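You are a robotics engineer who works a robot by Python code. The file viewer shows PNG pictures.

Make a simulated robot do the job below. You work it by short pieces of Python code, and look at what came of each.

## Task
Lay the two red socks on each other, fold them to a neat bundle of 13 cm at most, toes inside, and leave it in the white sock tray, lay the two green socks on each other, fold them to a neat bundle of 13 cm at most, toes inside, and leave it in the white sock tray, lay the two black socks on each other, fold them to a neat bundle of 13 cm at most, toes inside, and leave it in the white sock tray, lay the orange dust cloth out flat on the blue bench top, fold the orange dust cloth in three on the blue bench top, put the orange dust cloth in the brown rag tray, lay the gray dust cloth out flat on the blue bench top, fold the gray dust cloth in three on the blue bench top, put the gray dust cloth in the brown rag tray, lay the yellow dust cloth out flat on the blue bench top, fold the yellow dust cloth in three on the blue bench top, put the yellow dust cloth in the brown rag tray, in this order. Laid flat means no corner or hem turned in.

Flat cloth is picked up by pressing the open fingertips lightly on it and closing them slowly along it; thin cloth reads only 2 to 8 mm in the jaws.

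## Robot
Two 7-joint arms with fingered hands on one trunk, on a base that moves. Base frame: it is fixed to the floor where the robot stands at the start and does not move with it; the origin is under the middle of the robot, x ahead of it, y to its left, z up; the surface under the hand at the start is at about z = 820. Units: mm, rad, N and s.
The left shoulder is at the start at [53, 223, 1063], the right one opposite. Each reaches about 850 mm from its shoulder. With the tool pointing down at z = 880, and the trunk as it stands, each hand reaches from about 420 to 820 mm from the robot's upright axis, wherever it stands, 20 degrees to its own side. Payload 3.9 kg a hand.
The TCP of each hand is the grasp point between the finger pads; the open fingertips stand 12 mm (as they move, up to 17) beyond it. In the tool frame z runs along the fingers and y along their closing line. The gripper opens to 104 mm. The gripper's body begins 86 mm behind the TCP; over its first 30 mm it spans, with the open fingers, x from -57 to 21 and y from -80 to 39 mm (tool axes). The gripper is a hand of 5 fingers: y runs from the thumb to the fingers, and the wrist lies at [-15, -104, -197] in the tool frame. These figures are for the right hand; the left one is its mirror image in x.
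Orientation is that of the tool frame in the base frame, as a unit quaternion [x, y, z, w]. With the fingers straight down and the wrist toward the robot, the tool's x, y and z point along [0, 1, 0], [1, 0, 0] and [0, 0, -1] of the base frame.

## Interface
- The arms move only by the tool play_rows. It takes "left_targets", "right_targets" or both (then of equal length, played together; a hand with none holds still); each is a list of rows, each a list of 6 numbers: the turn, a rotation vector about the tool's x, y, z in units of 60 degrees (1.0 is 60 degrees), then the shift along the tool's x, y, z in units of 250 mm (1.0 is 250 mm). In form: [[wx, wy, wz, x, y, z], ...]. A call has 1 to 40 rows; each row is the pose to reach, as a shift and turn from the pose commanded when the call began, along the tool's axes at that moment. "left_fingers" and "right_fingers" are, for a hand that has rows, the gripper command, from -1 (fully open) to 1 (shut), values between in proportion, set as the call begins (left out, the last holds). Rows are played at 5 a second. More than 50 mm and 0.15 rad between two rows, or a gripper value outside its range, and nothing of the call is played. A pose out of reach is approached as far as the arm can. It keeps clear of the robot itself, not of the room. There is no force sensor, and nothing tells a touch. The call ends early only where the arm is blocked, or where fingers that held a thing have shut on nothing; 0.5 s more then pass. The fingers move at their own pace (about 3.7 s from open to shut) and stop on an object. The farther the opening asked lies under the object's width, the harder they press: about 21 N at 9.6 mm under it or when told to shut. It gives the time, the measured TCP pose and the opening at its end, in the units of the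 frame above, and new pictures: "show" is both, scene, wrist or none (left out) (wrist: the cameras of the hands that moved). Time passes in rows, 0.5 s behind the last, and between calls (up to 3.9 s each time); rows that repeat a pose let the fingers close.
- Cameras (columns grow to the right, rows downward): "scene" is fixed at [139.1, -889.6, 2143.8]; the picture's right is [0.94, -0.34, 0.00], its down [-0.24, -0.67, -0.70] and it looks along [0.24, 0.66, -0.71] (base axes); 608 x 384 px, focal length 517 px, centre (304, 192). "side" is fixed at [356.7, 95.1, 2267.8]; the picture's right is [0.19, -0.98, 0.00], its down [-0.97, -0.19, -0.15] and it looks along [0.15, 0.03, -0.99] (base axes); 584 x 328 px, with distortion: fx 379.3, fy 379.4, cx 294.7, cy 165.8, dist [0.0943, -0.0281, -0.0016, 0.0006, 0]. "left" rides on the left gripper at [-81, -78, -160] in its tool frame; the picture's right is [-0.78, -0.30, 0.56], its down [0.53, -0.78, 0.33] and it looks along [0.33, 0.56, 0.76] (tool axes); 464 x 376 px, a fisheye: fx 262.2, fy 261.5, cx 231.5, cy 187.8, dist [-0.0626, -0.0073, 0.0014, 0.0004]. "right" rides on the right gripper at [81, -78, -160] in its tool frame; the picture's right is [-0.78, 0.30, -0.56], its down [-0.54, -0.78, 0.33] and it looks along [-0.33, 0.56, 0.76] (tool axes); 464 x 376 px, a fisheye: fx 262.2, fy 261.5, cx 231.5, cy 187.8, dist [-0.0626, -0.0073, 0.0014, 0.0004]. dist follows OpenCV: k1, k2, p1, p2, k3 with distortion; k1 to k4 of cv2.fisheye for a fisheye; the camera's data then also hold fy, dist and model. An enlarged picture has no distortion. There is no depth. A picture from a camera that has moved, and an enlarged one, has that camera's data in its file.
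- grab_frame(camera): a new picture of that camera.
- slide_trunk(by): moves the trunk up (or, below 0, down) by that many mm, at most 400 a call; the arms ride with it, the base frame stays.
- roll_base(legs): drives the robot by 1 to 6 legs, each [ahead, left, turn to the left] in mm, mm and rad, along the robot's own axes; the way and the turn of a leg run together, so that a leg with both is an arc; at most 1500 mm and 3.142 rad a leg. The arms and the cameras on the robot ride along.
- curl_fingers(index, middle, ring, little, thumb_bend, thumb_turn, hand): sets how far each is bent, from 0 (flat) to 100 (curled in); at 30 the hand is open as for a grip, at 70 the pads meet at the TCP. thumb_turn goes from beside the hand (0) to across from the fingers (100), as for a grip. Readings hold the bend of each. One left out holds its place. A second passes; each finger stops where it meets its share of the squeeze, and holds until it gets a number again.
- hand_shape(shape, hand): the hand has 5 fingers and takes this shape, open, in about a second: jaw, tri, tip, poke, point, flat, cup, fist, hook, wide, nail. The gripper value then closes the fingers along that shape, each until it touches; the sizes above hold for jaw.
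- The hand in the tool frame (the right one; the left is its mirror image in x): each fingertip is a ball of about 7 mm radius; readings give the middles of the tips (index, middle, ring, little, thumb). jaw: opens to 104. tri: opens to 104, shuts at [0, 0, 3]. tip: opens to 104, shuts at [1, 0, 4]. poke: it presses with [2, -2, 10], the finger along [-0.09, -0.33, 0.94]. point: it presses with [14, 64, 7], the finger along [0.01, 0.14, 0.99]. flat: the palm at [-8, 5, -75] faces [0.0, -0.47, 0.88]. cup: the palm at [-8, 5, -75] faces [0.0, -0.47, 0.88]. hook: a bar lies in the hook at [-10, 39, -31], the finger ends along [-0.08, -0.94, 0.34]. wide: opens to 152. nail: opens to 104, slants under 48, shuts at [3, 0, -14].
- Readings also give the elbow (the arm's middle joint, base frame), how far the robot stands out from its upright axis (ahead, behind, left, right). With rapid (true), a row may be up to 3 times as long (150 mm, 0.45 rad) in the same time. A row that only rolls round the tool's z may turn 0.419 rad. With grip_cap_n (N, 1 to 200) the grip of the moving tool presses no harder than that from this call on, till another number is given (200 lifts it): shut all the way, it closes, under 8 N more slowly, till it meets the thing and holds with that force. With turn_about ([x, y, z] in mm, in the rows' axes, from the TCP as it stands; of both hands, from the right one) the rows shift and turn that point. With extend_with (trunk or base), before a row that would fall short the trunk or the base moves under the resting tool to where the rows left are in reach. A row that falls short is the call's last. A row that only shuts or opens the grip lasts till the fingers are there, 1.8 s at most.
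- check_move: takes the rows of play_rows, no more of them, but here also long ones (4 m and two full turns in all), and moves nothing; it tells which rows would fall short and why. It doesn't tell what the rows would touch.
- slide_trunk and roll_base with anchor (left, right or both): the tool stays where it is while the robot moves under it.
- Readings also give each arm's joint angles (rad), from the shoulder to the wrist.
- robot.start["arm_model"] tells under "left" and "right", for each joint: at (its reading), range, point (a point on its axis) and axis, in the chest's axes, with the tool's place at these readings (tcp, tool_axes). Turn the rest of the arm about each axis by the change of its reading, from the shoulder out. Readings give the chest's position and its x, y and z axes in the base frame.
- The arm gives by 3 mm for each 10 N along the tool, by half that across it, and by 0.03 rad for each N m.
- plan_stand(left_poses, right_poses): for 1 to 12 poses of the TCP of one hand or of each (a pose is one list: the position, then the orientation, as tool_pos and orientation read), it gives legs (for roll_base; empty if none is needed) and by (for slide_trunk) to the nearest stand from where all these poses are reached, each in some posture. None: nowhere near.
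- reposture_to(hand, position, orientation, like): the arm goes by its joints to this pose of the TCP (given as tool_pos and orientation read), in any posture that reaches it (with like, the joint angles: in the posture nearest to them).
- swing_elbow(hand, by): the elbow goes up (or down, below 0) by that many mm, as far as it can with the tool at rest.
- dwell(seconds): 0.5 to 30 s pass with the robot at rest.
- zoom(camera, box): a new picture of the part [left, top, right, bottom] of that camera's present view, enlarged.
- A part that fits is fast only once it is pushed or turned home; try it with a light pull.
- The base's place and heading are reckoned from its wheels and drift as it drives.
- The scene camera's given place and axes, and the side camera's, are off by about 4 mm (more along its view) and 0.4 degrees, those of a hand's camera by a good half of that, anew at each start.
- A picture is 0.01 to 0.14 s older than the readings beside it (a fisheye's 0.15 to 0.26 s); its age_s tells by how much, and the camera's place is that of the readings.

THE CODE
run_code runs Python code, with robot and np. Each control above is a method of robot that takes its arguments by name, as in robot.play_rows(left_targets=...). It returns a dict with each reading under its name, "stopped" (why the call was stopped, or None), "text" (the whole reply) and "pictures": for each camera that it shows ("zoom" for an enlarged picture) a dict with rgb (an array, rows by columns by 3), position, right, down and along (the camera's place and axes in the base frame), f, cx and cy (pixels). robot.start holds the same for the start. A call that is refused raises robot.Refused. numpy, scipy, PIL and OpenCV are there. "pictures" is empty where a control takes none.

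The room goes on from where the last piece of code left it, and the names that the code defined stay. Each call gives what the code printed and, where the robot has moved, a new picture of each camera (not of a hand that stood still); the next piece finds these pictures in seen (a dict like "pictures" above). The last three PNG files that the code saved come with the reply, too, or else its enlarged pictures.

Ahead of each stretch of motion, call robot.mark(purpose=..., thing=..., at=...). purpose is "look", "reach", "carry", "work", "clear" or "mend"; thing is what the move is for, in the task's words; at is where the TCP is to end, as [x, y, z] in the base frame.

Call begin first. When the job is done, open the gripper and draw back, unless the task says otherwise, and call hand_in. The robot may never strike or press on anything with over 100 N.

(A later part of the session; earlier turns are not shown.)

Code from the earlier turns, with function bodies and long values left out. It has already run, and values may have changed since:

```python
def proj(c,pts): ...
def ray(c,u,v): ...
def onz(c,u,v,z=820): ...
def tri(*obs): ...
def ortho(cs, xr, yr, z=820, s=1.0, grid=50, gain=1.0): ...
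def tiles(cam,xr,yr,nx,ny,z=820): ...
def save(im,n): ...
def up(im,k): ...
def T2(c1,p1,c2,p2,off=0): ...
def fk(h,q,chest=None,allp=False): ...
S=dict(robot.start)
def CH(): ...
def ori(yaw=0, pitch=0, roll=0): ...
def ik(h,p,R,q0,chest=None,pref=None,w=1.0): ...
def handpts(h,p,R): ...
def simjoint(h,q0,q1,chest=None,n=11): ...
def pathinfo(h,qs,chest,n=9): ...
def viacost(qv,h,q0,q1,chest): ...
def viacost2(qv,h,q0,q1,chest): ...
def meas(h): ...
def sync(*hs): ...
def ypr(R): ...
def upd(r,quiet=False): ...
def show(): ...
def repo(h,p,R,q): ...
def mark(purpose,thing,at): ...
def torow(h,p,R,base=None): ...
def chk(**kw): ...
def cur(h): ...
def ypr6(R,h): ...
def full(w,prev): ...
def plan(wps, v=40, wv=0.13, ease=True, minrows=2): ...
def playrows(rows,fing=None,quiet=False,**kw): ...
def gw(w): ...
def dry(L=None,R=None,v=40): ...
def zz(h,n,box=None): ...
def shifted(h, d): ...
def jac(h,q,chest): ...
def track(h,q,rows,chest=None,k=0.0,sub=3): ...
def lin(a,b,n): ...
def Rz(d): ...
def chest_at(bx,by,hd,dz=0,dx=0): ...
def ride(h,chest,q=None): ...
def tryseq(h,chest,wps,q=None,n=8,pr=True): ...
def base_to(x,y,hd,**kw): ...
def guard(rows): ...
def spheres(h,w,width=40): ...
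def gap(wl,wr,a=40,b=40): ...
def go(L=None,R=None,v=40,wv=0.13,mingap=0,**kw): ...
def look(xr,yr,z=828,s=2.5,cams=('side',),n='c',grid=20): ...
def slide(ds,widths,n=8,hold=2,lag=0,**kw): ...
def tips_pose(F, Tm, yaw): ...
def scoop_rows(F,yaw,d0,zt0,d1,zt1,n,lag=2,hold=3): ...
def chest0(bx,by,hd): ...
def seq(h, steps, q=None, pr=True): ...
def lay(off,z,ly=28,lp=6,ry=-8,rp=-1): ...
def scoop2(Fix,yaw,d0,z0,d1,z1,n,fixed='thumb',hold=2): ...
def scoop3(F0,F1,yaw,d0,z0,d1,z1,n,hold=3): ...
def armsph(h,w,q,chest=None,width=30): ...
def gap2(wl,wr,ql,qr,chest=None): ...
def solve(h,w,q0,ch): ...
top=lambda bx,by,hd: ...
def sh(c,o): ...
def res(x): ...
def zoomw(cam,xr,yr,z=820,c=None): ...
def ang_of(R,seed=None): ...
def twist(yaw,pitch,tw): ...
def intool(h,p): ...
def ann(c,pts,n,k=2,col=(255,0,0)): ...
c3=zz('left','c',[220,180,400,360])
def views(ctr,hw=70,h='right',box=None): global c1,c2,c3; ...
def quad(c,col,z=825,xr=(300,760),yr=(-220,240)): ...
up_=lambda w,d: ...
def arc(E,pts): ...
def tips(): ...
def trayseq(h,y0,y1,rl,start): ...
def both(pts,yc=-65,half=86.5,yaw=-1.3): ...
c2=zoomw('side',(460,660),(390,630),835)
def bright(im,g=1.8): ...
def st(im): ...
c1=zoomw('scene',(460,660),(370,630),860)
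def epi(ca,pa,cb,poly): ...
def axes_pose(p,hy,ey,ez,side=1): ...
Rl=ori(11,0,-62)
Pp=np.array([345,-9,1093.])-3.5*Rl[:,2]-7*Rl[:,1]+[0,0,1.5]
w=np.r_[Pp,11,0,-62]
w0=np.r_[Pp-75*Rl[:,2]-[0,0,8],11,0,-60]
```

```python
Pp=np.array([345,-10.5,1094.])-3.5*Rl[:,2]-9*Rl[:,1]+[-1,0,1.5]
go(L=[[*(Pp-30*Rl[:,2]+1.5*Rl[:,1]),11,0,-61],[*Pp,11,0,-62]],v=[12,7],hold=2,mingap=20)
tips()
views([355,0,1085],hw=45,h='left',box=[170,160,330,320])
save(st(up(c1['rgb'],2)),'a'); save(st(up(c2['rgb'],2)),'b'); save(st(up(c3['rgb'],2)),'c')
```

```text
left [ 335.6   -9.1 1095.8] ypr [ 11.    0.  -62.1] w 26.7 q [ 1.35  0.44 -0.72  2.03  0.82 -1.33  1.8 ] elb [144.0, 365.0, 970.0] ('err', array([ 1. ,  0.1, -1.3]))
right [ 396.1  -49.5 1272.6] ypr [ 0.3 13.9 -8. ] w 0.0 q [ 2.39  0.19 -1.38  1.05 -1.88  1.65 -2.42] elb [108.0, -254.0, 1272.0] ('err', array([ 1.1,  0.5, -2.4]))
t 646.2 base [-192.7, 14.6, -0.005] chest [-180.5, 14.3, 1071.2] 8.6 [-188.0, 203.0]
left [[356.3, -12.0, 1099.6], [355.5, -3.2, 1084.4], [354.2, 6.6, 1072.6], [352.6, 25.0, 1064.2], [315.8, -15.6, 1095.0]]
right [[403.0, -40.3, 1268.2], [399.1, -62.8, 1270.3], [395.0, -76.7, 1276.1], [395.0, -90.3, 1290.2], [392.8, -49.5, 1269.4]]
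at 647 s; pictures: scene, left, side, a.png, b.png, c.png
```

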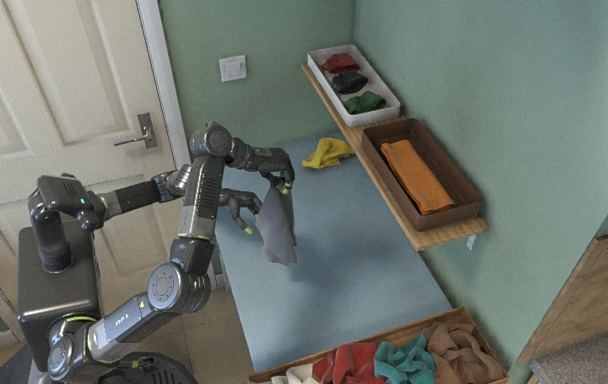

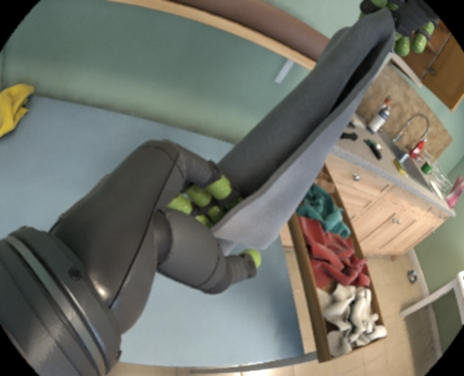

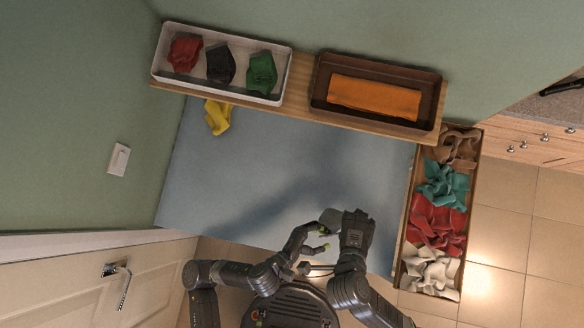

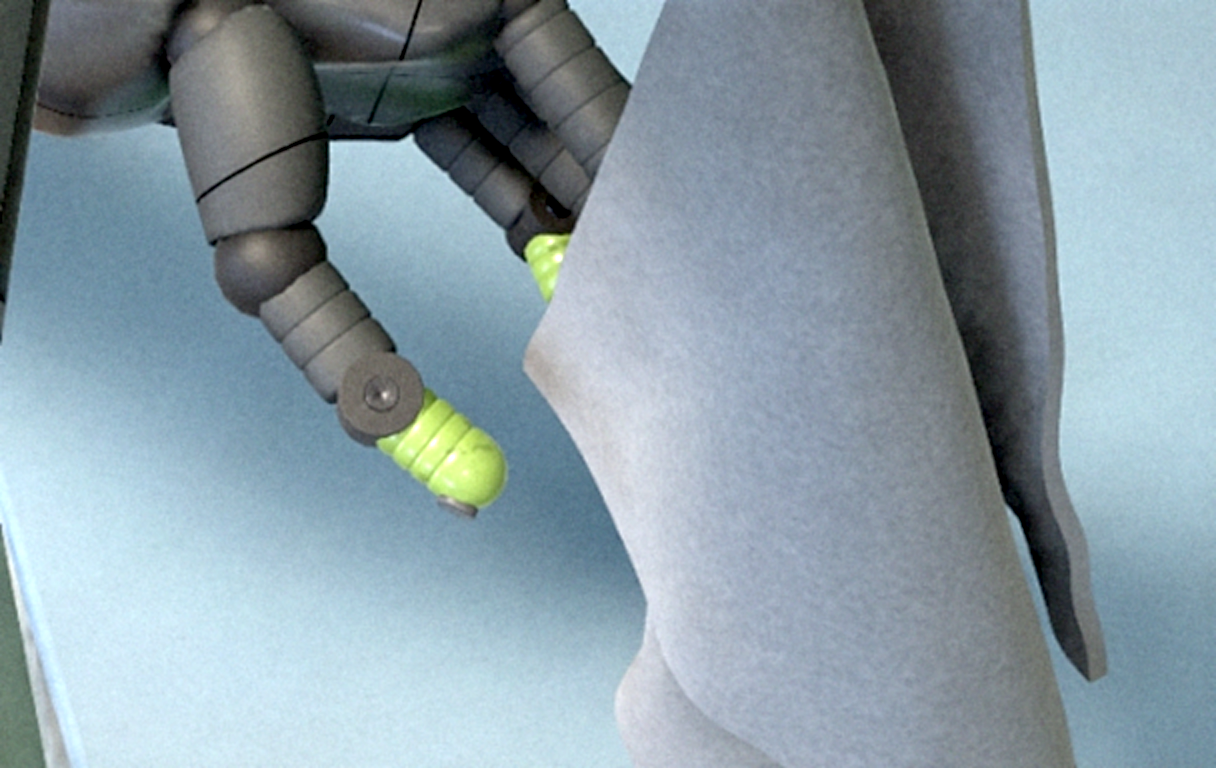

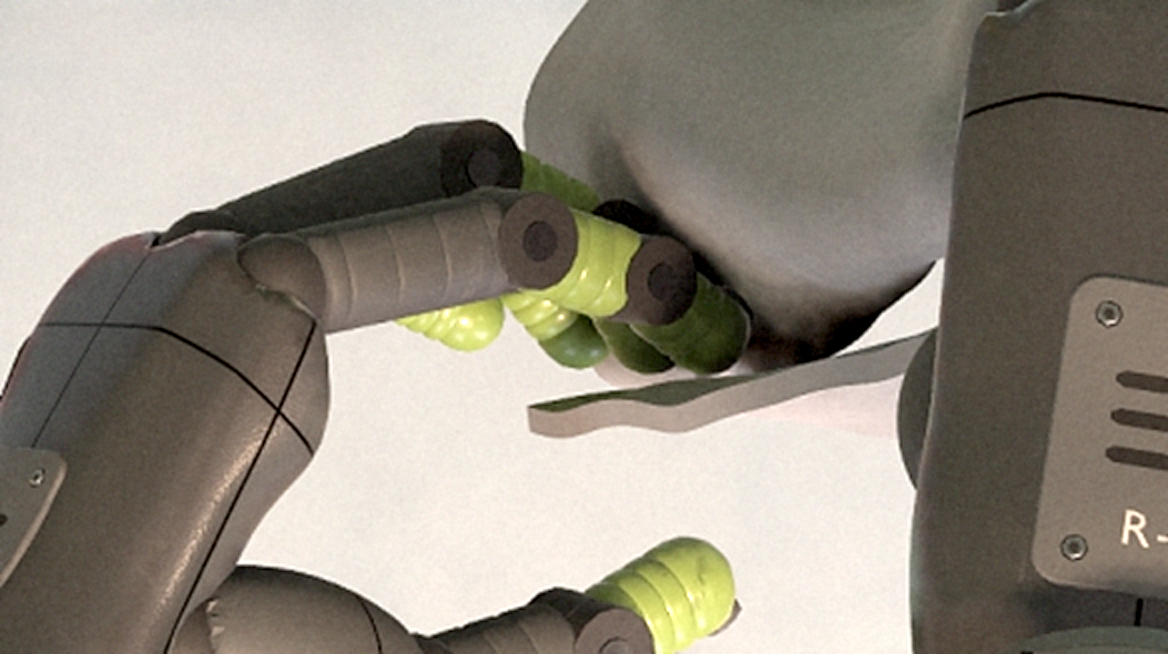

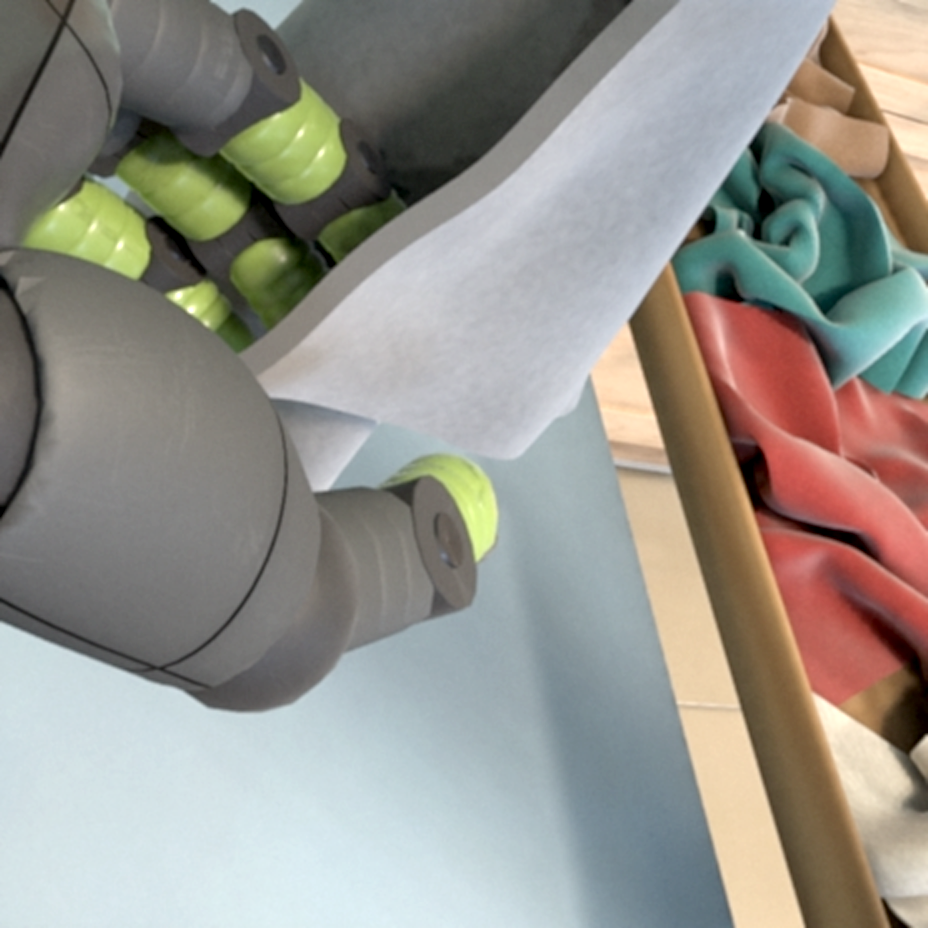

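```python
a=cur('left'); b=np.array(shifted('left',[0,9,-2]))
playrows({'left':np.array([a+(b-a)*i/6 for i in range(1,7)]+[b]*3)},{'left':1.0})
print(S['left_fingertips'],S['left_bend'])
print(np.linalg.norm(np.array(S['left_tool_pos'])-S['right_tool_pos']))
views([365,-20,1170],hw=70,h='left',box=[170,0,464,300])
```

```text
left [ 344.2   -5.4 1097.3] ypr [ 11.    0.  -62.1] w 0.0 q [ 1.35  0.45 -0.71  2.    0.83 -1.31  1.78] elb [144.0, 366.0, 971.0] ('err', array([ 1.1,  0.3, -0.8]))
right [ 396.1  -49.4 1272.6] ypr [ 0.3 13.9 -8. ] w 0.0 q [ 2.39  0.19 -1.38  1.05 -1.88  1.65 -2.42] elb [108.0, -254.0, 1272.0] ('err', array([ 1.1,  0.6, -2.4]))
t 648.4 base [-192.7, 14.6, -0.005] chest [-180.4, 14.4, 1071.2] 8.6 [-188.0, 203.0]
[[-7.6, 3.2, 3.8], [12.1, -0.6, 3.9], [28.0, 0.0, 1.2], [42.6, 1.7, -12.4], [0.9, -8.6, 4.0]] [69.0, 72.0, 72.0, 72.0, 70.0, 100.0]
188.04175068319267
at 650 s; pictures: scene, left, side, a.png, b.png, c.png
```

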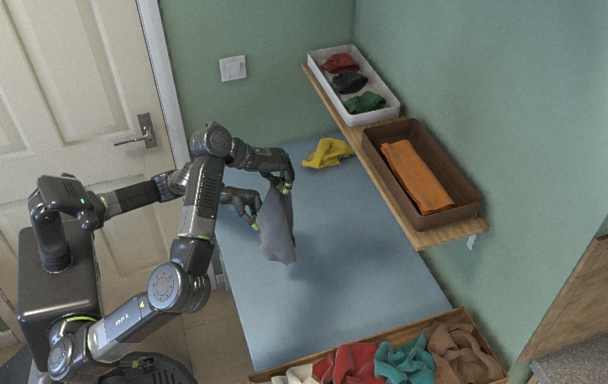

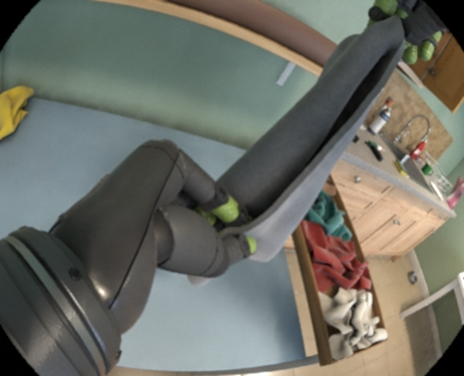

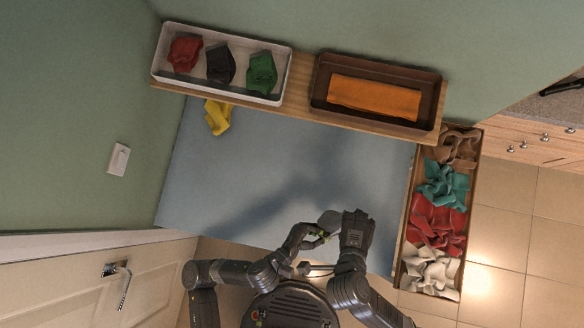

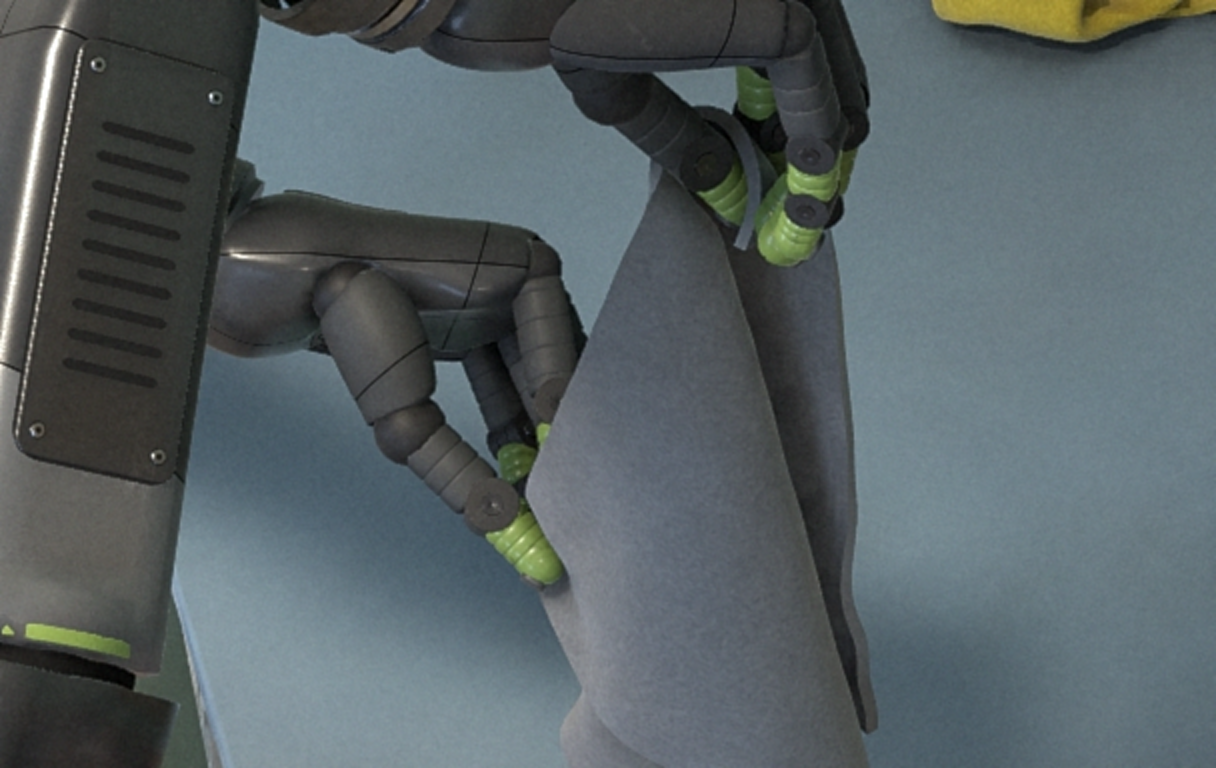

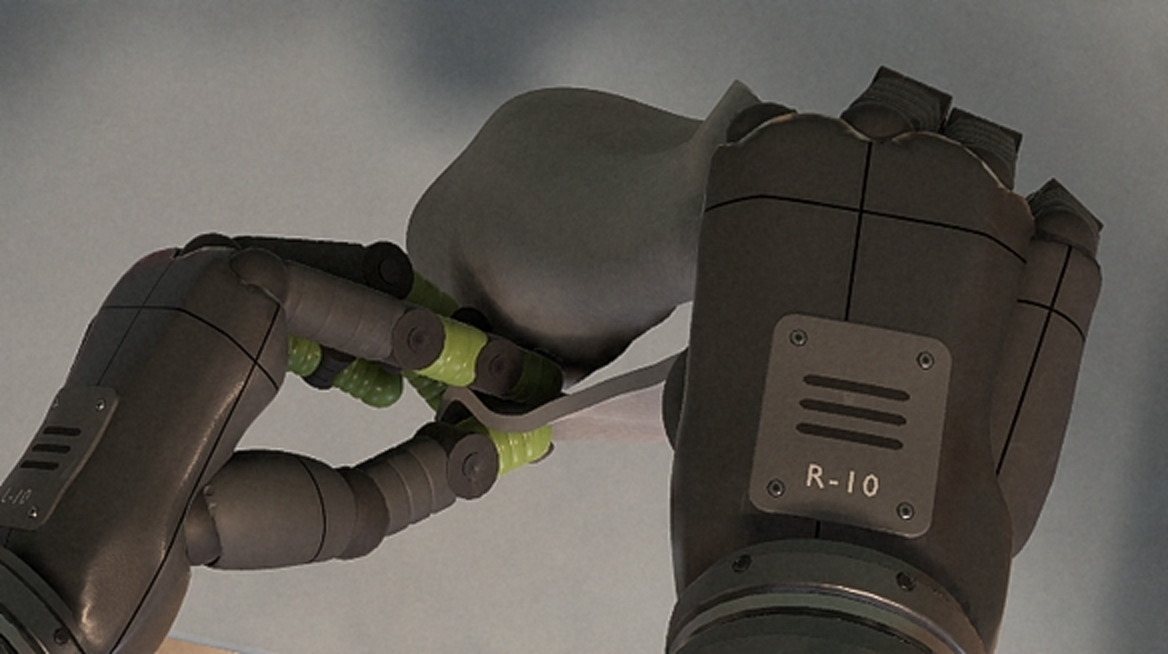

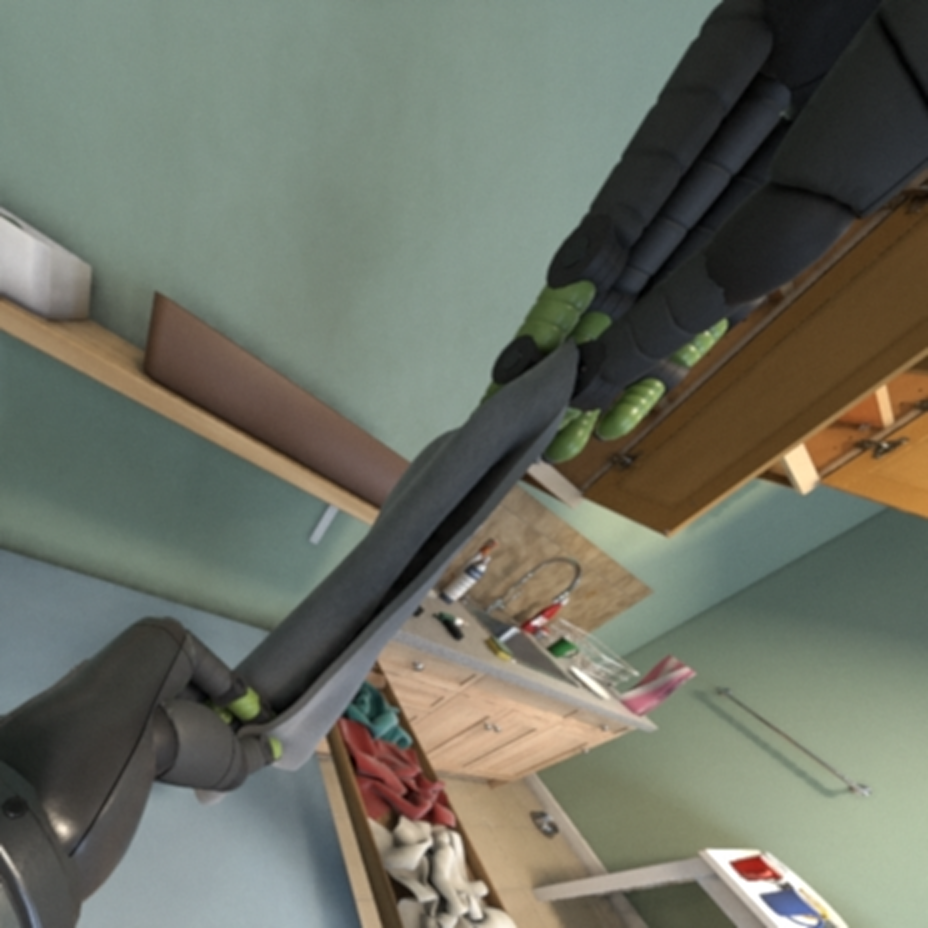

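```python
mark('work','gray dust cloth',[330,112,1160])
L=[];R=[]
a0=cur('left'); b0=cur('right'); d0=(a0[:3]-b0[:3]); el0=np.arctan2(d0[2],np.hypot(d0[0],d0[1])); az0=np.arctan2(d0[1],d0[0])
for s in (0.25,0.5,0.75,1):
    m=(a0[:3]+b0[:3])/2*(1-s)+np.array([330,15,1160])*s
    el=el0*(1-s); az=np.pi/2+(az0-np.pi/2)*(1-s)**2; d=np.array([np.cos(el)*np.cos(az),np.cos(el)*np.sin(az),np.sin(el)]); D=186+9*s
    L.append([*(m+d*D/2),11*(1-s),0,-62+46*s]); R.append([*(m-d*D/2),0,14*(1-s),-8+8*s])
print(np.round(L),np.round(R))
ql=tryseq('left',CH(),L); qr=tryseq('right',CH(),R)
go(L=L,R=R,v=20,wv=0.08,hold=2,mingap=10)
views([330,15,1050],hw=90,h='right',box=[0,60,280,340])
```

```text
[[ 332.   34. 1106.    8.    0.  -50.]
 [ 333.   70. 1119.    6.    0.  -39.]
 [ 335.   96. 1138.    3.    0.  -28.]
 [ 330.  112. 1160.    0.    0.  -16.]] [[ 387.  -69. 1254.    0.   10.   -6.]
 [ 366.  -83. 1227.    0.    7.   -4.]
 [ 345.  -88. 1195.    0.    4.   -2.]
 [ 330.  -82. 1160.    0.    0.    0.]]
  left [ 332.   34. 1106.    8.    0.  -50.] q [ 1.47  0.53 -0.69  1.97  1.04 -1.46  1.61] elb [ 144.  388. 1009.] ymax 388.0 zmin 976.0 wr [ 205.  179. 1220.] err 0
  left [ 333.   70. 1119.    6.    0.  -39.] q [ 1.6   0.55 -0.71  1.86  1.17 -1.6   1.42] elb [ 145.  396. 1047.] ymax 396.0 zmin 1014.0 wr [ 216.  195. 1263.] err 0
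  left [ 335.   96. 1138.    3.    0.  -28.] q [ 1.74  0.54 -0.76  1.73  1.23 -1.73  1.24] elb [ 149.  389. 1086.] ymax 395.0 zmin 1052.0 wr [ 225.  195. 1306.] err 0
  left [ 330.  112. 1160.    0.    0.  -16.] q [ 1.88  0.49 -0.83  1.62  1.25 -1.86  1.08] elb [ 150.  376. 1126.] ymax 388.0 zmin 1092.0 wr [ 225.  181. 1345.] err 0
  right [ 387.  -69. 1254.    0.   10.   -6.] q [ 2.36  0.26 -1.37  1.13 -1.85  1.68 -2.38] elb [ 112. -278. 1261.] ymax -258.0 zmin 1261.0 wr [ 248.  -65. 1429.] err 0
  right [ 366.  -83. 1227.    0.    7.   -4.] q [ 2.32  0.36 -1.35  1.28 -1.8   1.72 -2.3 ] elb [ 113. -308. 1248.] ymax -282.0 zmin 1248.0 wr [ 239.  -85. 1411.] err 0
  right [ 345.  -88. 1195.    0.    4.   -2.] q [ 2.28  0.43 -1.33  1.42 -1.75  1.75 -2.2 ] elb [ 114. -330. 1232.] ymax -311.0 zmin 1232.0 wr [ 228.  -96. 1386.] err 0
  right [ 330.  -82. 1160.    0.    0.    0.] q [ 2.22  0.47 -1.32  1.53 -1.71  1.74 -2.11] elb [ 119. -343. 1215.] ymax -332.0 zmin 1215.0 wr [ 226.  -98. 1357.] err 0
left [ 330.8  112.9 1158.9] ypr [  0.   -0.3 -16. ] w 0.0 q [ 1.94  0.53 -0.93  1.61  1.32 -1.79  1.1 ] elb [140.0, 387.0, 1141.0] ('err', array([ 0.8,  0.4, -1.1]))
right [ 330.7  -82.8 1157.9] ypr [ 0.2 -0.2 -0.3] w 0.0 q [ 2.22  0.47 -1.32  1.53 -1.7   1.75 -2.12] elb [116.0, -342.0, 1214.0] ('err', array([ 0.7, -0.3, -2.1]))
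t 653.1 base [-192.7, 14.6, -0.005] chest [-180.2, 14.2, 1070.3] 8.6 [-188.0, 203.0]
at 655 s; pictures: scene, right, left, side, a.png, b.png, c.png
```

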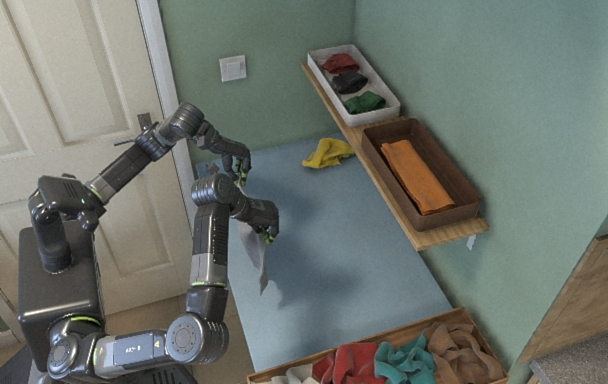

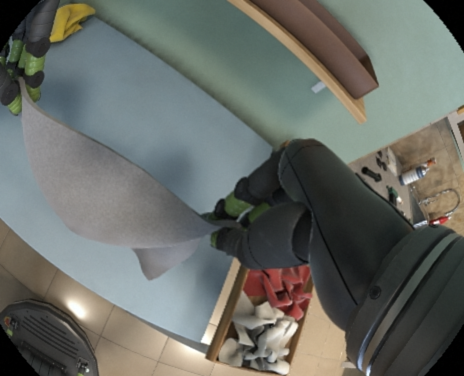

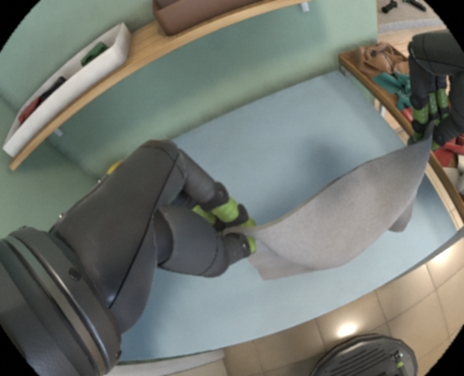

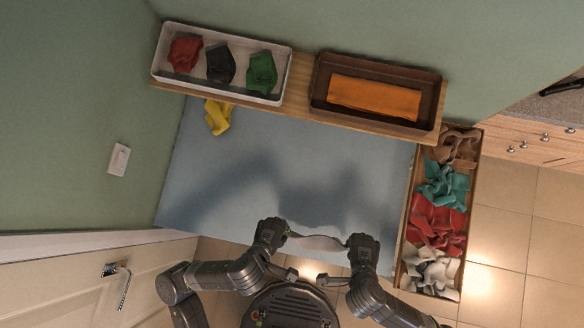

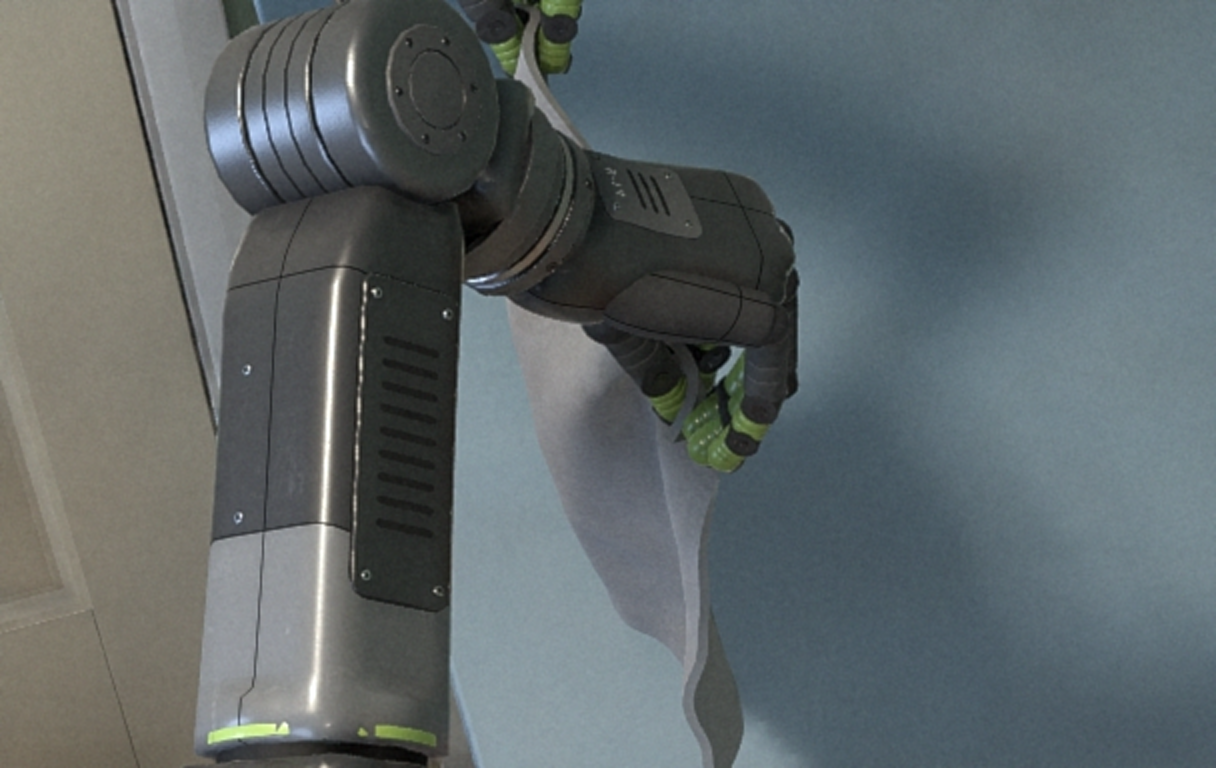

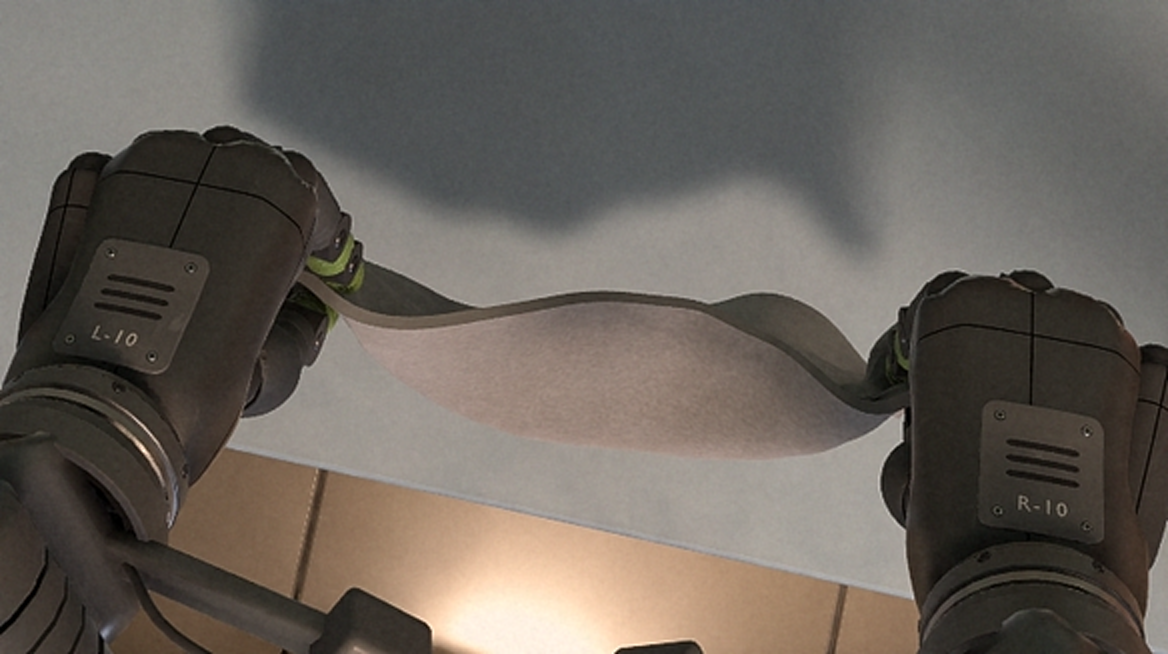

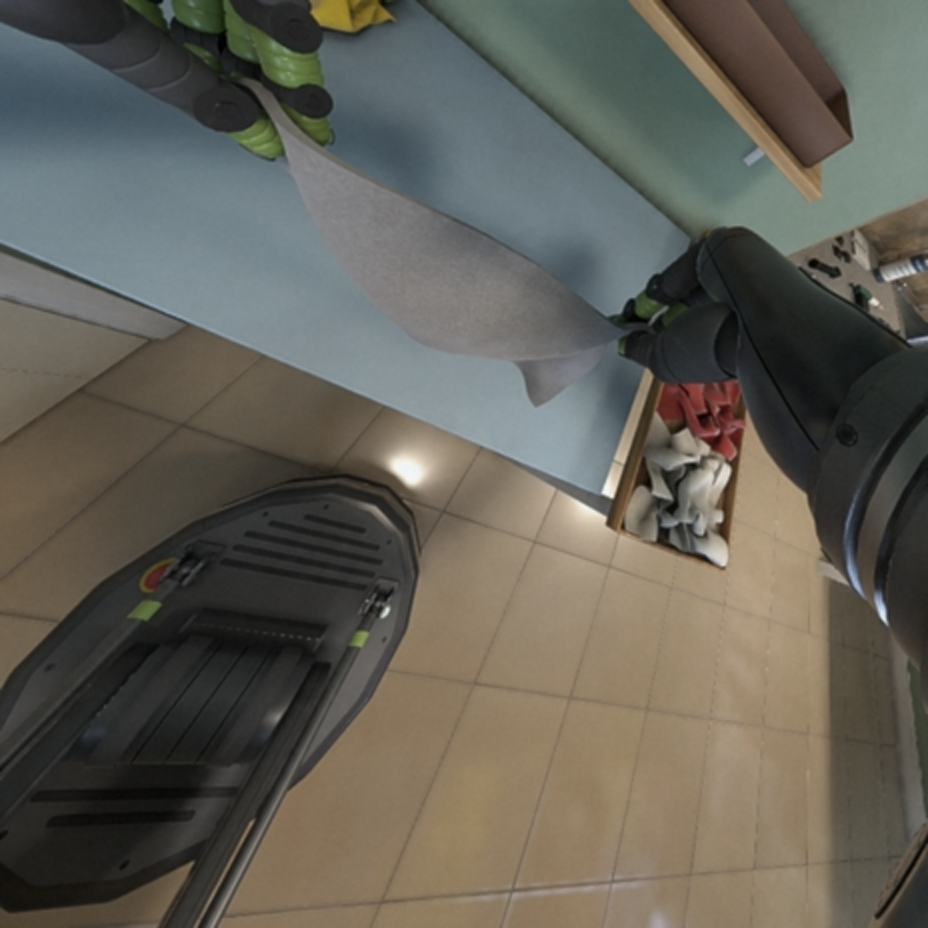

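```python
mark('work','gray dust cloth',[440,120,925])
P_=[(255,1150,0),(195,1110,3),(190,1040,3),(300,985,0),(440,925,-5)]
L=[[x,120.5,z,-3,p,-12] for x,z,p in P_]; R=[[x,-90.5,z,0,p,0] for x,z,p in P_]
ql=tryseq('left',CH(),L); qr=tryseq('right',CH(),R)
for s in np.linspace(0,1,8)[1:]:
    c=chest0(-193+163*s,14-14*s,0); ql=solve('left',L[-1],ql,c); qr=solve('right',R[-1],qr,c)
print(ql.round(2),qr.round(2))
tryseq('left',c,[[650,120,843,0,-20,-10]],ql); tryseq('right',c,[[650,-90,843,0,-20,0]],qr)
go(L=L,R=R,v=[20,18,18,22,22],mingap=10)
views([350,15,880],hw=90,h=None)
```

```text
left [ 255.  120. 1150.   -3.    0.  -12.] q [ 1.95  0.61 -0.88  1.87  1.44 -1.9   1.21] elb [ 128.  408. 1141.] ymax 408.0 zmin 1140.0 wr [ 154.  181. 1340.] err 0
  left [ 195.  120. 1110.   -3.    3.  -12.] q [ 1.9   0.69 -0.84  2.19  1.49 -1.91  1.44] elb [ 117.  430. 1125.] ymax 430.0 zmin 1125.0 wr [  83.  181. 1294.] err 0
  left [ 190.  120. 1040.   -3.    3.  -12.] q [ 1.74  0.76 -0.89  2.37  1.37 -1.83  1.5 ] elb [ 109.  447. 1083.] ymax 447.0 zmin 1083.0 wr [  78.  181. 1224.] err 0
  left [300. 120. 985.  -3.   0. -12.] q [ 1.58  0.73 -1.02  2.06  1.14 -1.61  1.21] elb [ 115.  440. 1041.] ymax 449.0 zmin 1041.0 wr [ 199.  181. 1175.] err 0
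  left [440. 120. 925.  -3.  -5. -12.] q [ 1.55  0.52 -1.11  1.43  1.1  -1.38  0.82] elb [ 150.  382. 1024.] ymax 436.0 zmin 1024.0 wr [ 356.  182. 1123.] err 0
  right [ 255.  -90. 1150.    0.    0.    0.] q [ 2.25  0.57 -1.27  1.81 -1.61  1.83 -1.92] elb [ 100. -373. 1215.] ymax -349.0 zmin 1213.0 wr [ 151. -106. 1347.] err 0
  right [ 195.  -90. 1110.    0.    3.    0.] q [ 2.25  0.64 -1.24  2.13 -1.57  1.83 -1.68] elb [  90. -393. 1208.] ymax -377.0 zmin 1208.0 wr [  80. -106. 1302.] err 0
  right [ 190.  -90. 1040.    0.    3.    0.] q [ 2.14  0.68 -1.32  2.3  -1.69  1.77 -1.56] elb [  99. -403. 1177.] ymax -395.0 zmin 1177.0 wr [  75. -105. 1232.] err 0
  right [300. -90. 985.   0.   0.   0.] q [ 1.96  0.65 -1.46  2.01 -1.92  1.58 -1.81] elb [ 121. -395. 1132.] ymax -395.0 zmin 1132.0 wr [ 196. -106. 1182.] err 0
  right [440. -90. 925.   0.  -5.   0.] q [ 1.83  0.45 -1.53  1.38 -1.95  1.35 -2.18] elb [ 159. -336. 1098.] ymax -336.0 zmin 1098.0 wr [ 353. -106. 1131.] err 0
[ 1.47  0.81 -1.05  2.14  1.14 -1.56  1.21] [ 1.88  0.63 -1.51  2.08 -1.94  1.57 -1.71]
  left [650. 120. 843.   0. -20. -10.] q [ 1.56  0.28 -1.15  0.81  1.21 -1.38  0.5 ] elb [ 344.  293. 1019.] ymax 437.0 zmin 1004.0 wr [ 619.  173. 1058.] err 0
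  right [650. -90. 843.   0. -20.   0.] q [ 1.71  0.14 -1.53  0.71 -1.77  1.34 -2.56] elb [ 354. -250. 1059.] ymax -250.0 zmin 1059.0 wr [ 619. -105. 1064.] err 0
left [440.8 120.1 923.5] ypr [ -2.9  -5.2 -12.2] w 0.0 q [ 1.65  0.55 -1.27  1.43  1.2  -1.29  0.87] elb [147.0, 391.0, 1051.0] ('err', array([ 0.8, -0.4, -1.5]))
right [440.6 -90.7 922.3] ypr [ 0.  -5.1 -0.2] w 0.0 q [ 1.87  0.45 -1.61  1.39 -1.9   1.3  -2.16] elb [155.0, -336.0, 1111.0] ('err', array([ 0.6, -0.2, -2.7]))
t 661.1 base [-192.7, 14.6, -0.005] chest [-179.5, 14.1, 1071.2] 8.6 [-188.0, 203.0]
at 661 s; pictures: scene, right, left, side, a.png, b.png
```

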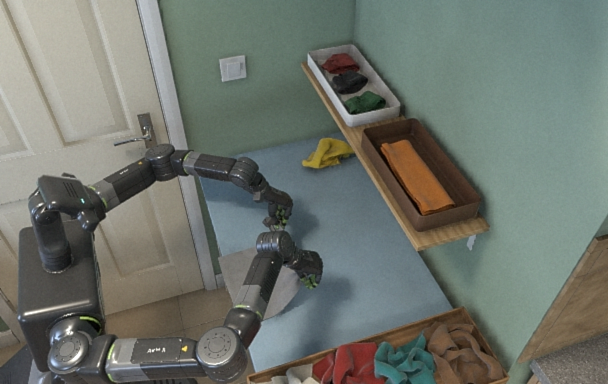

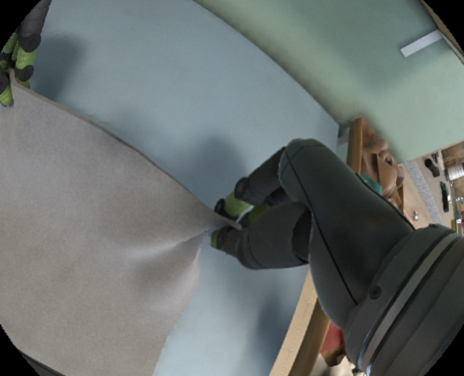

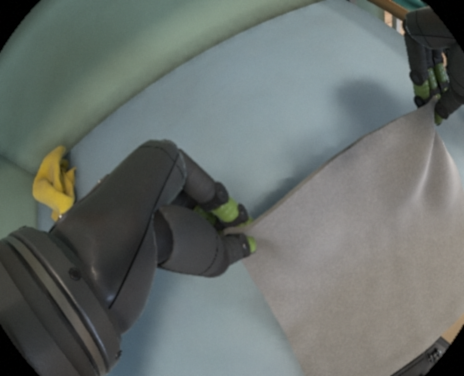

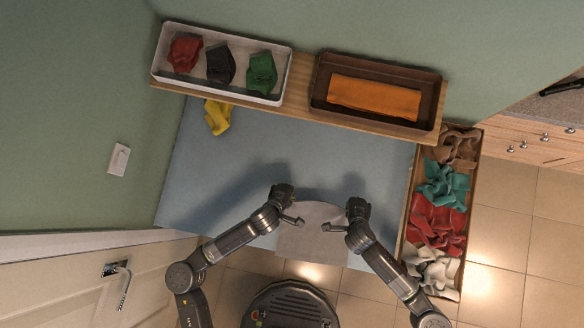

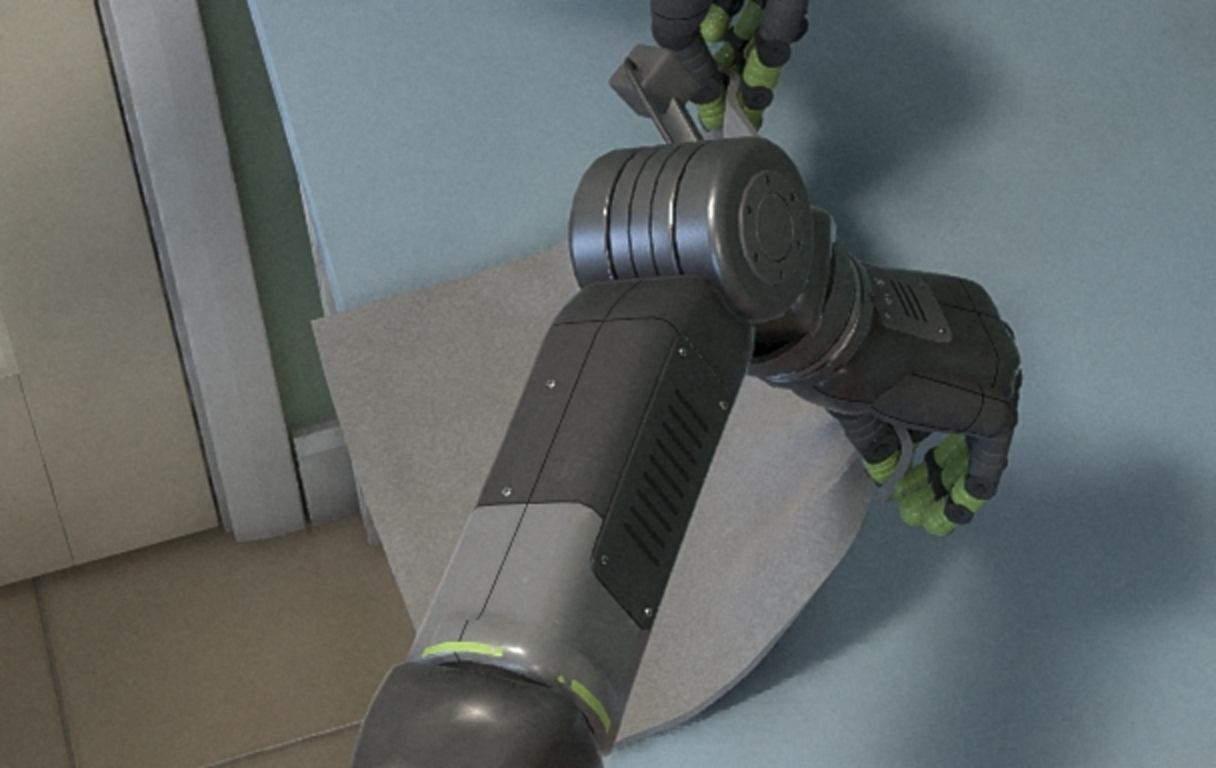

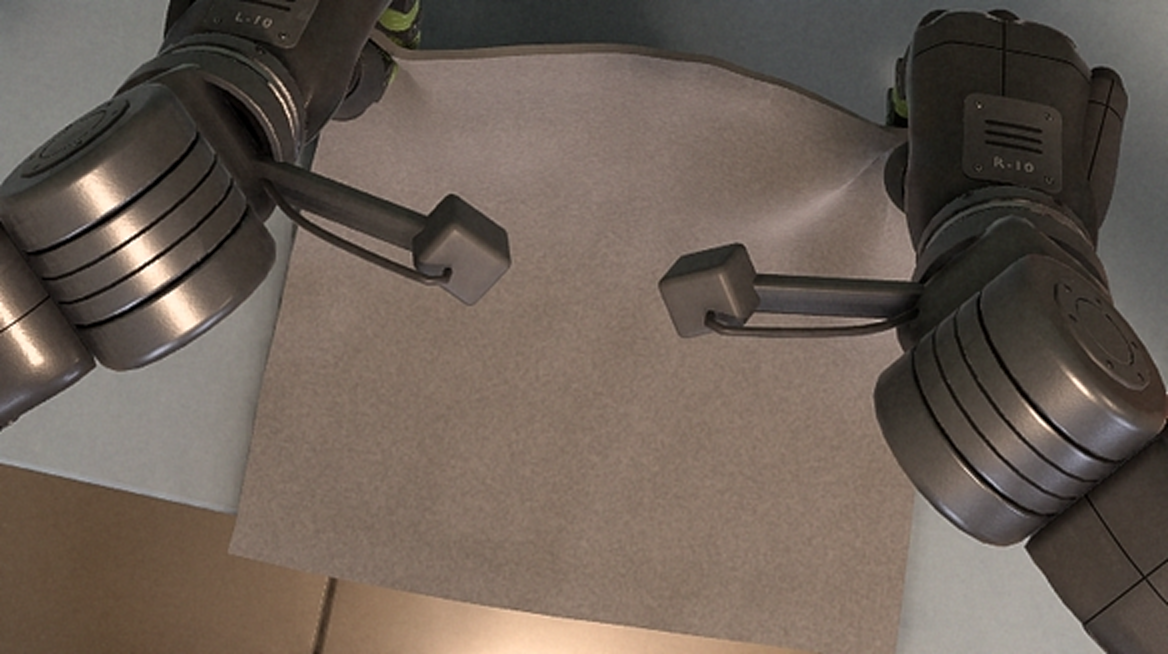

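```python
base_to(-30,0,0,anchor='both')
mark('work','gray dust cloth',[648,124,843])
go(L=[[530,123,882,-1,-12,-10],[610,124,852,0,-18,-8],[648,124,843,0,-20,-7]],R=[[530,-94,882,0,-12,-2],[610,-95,852,0,-18,-3],[648,-95,844,0,-20,-3]],v=[20,18,14],mingap=5)
look((350,720),(-180,200),z=825,s=2,cams=('side','scene'),n='a'); zz('left','b'); zz('right','c')
```

```text
left [441.2 122.6 923.6] ypr [ -2.5  -5.3 -12.1] w 0.0 q [ 1.62  0.85 -1.25  2.12  1.19 -1.43  1.26] elb [249.0, 458.0, 1049.0] ('err', array([0., 0., 0.]))
right [442.5 -88.8 923.2] ypr [ 0.6 -4.9 -0.2] w 0.0 q [ 1.95  0.64 -1.61  2.06 -1.92  1.49 -1.7 ] elb [291.0, -401.0, 1126.0] ('err', array([0., 0., 0.]))
t 665.3 base [-33.7, -0.6, 0.005] chest [-16.6, 0.2, 1070.6] 8.6 [-188.0, 203.0]
left [648.4 124.3 843.2] ypr [  0.1 -19.8  -7. ] w 0.0 q [ 1.62  0.27 -1.32  0.8   1.3  -1.35  0.52] elb [340.0, 293.0, 1039.0] ('err', array([0.4, 0.3, 0.2]))
right [648.7 -95.1 843.8] ypr [ -0.2 -19.9  -2.9] w 0.0 q [ 1.74  0.14 -1.62  0.71 -1.73  1.33 -2.54] elb [350.0, -247.0, 1072.0] ('err', array([ 0.7, -0.1, -0.2]))
t 668.8 base [-33.8, -0.6, 0.005] chest [-14.6, 0.2, 1070.4] 8.7 [-188.0, 203.0]
at 669 s; pictures: scene, right, left, side, a.png, b.png, c.png
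```

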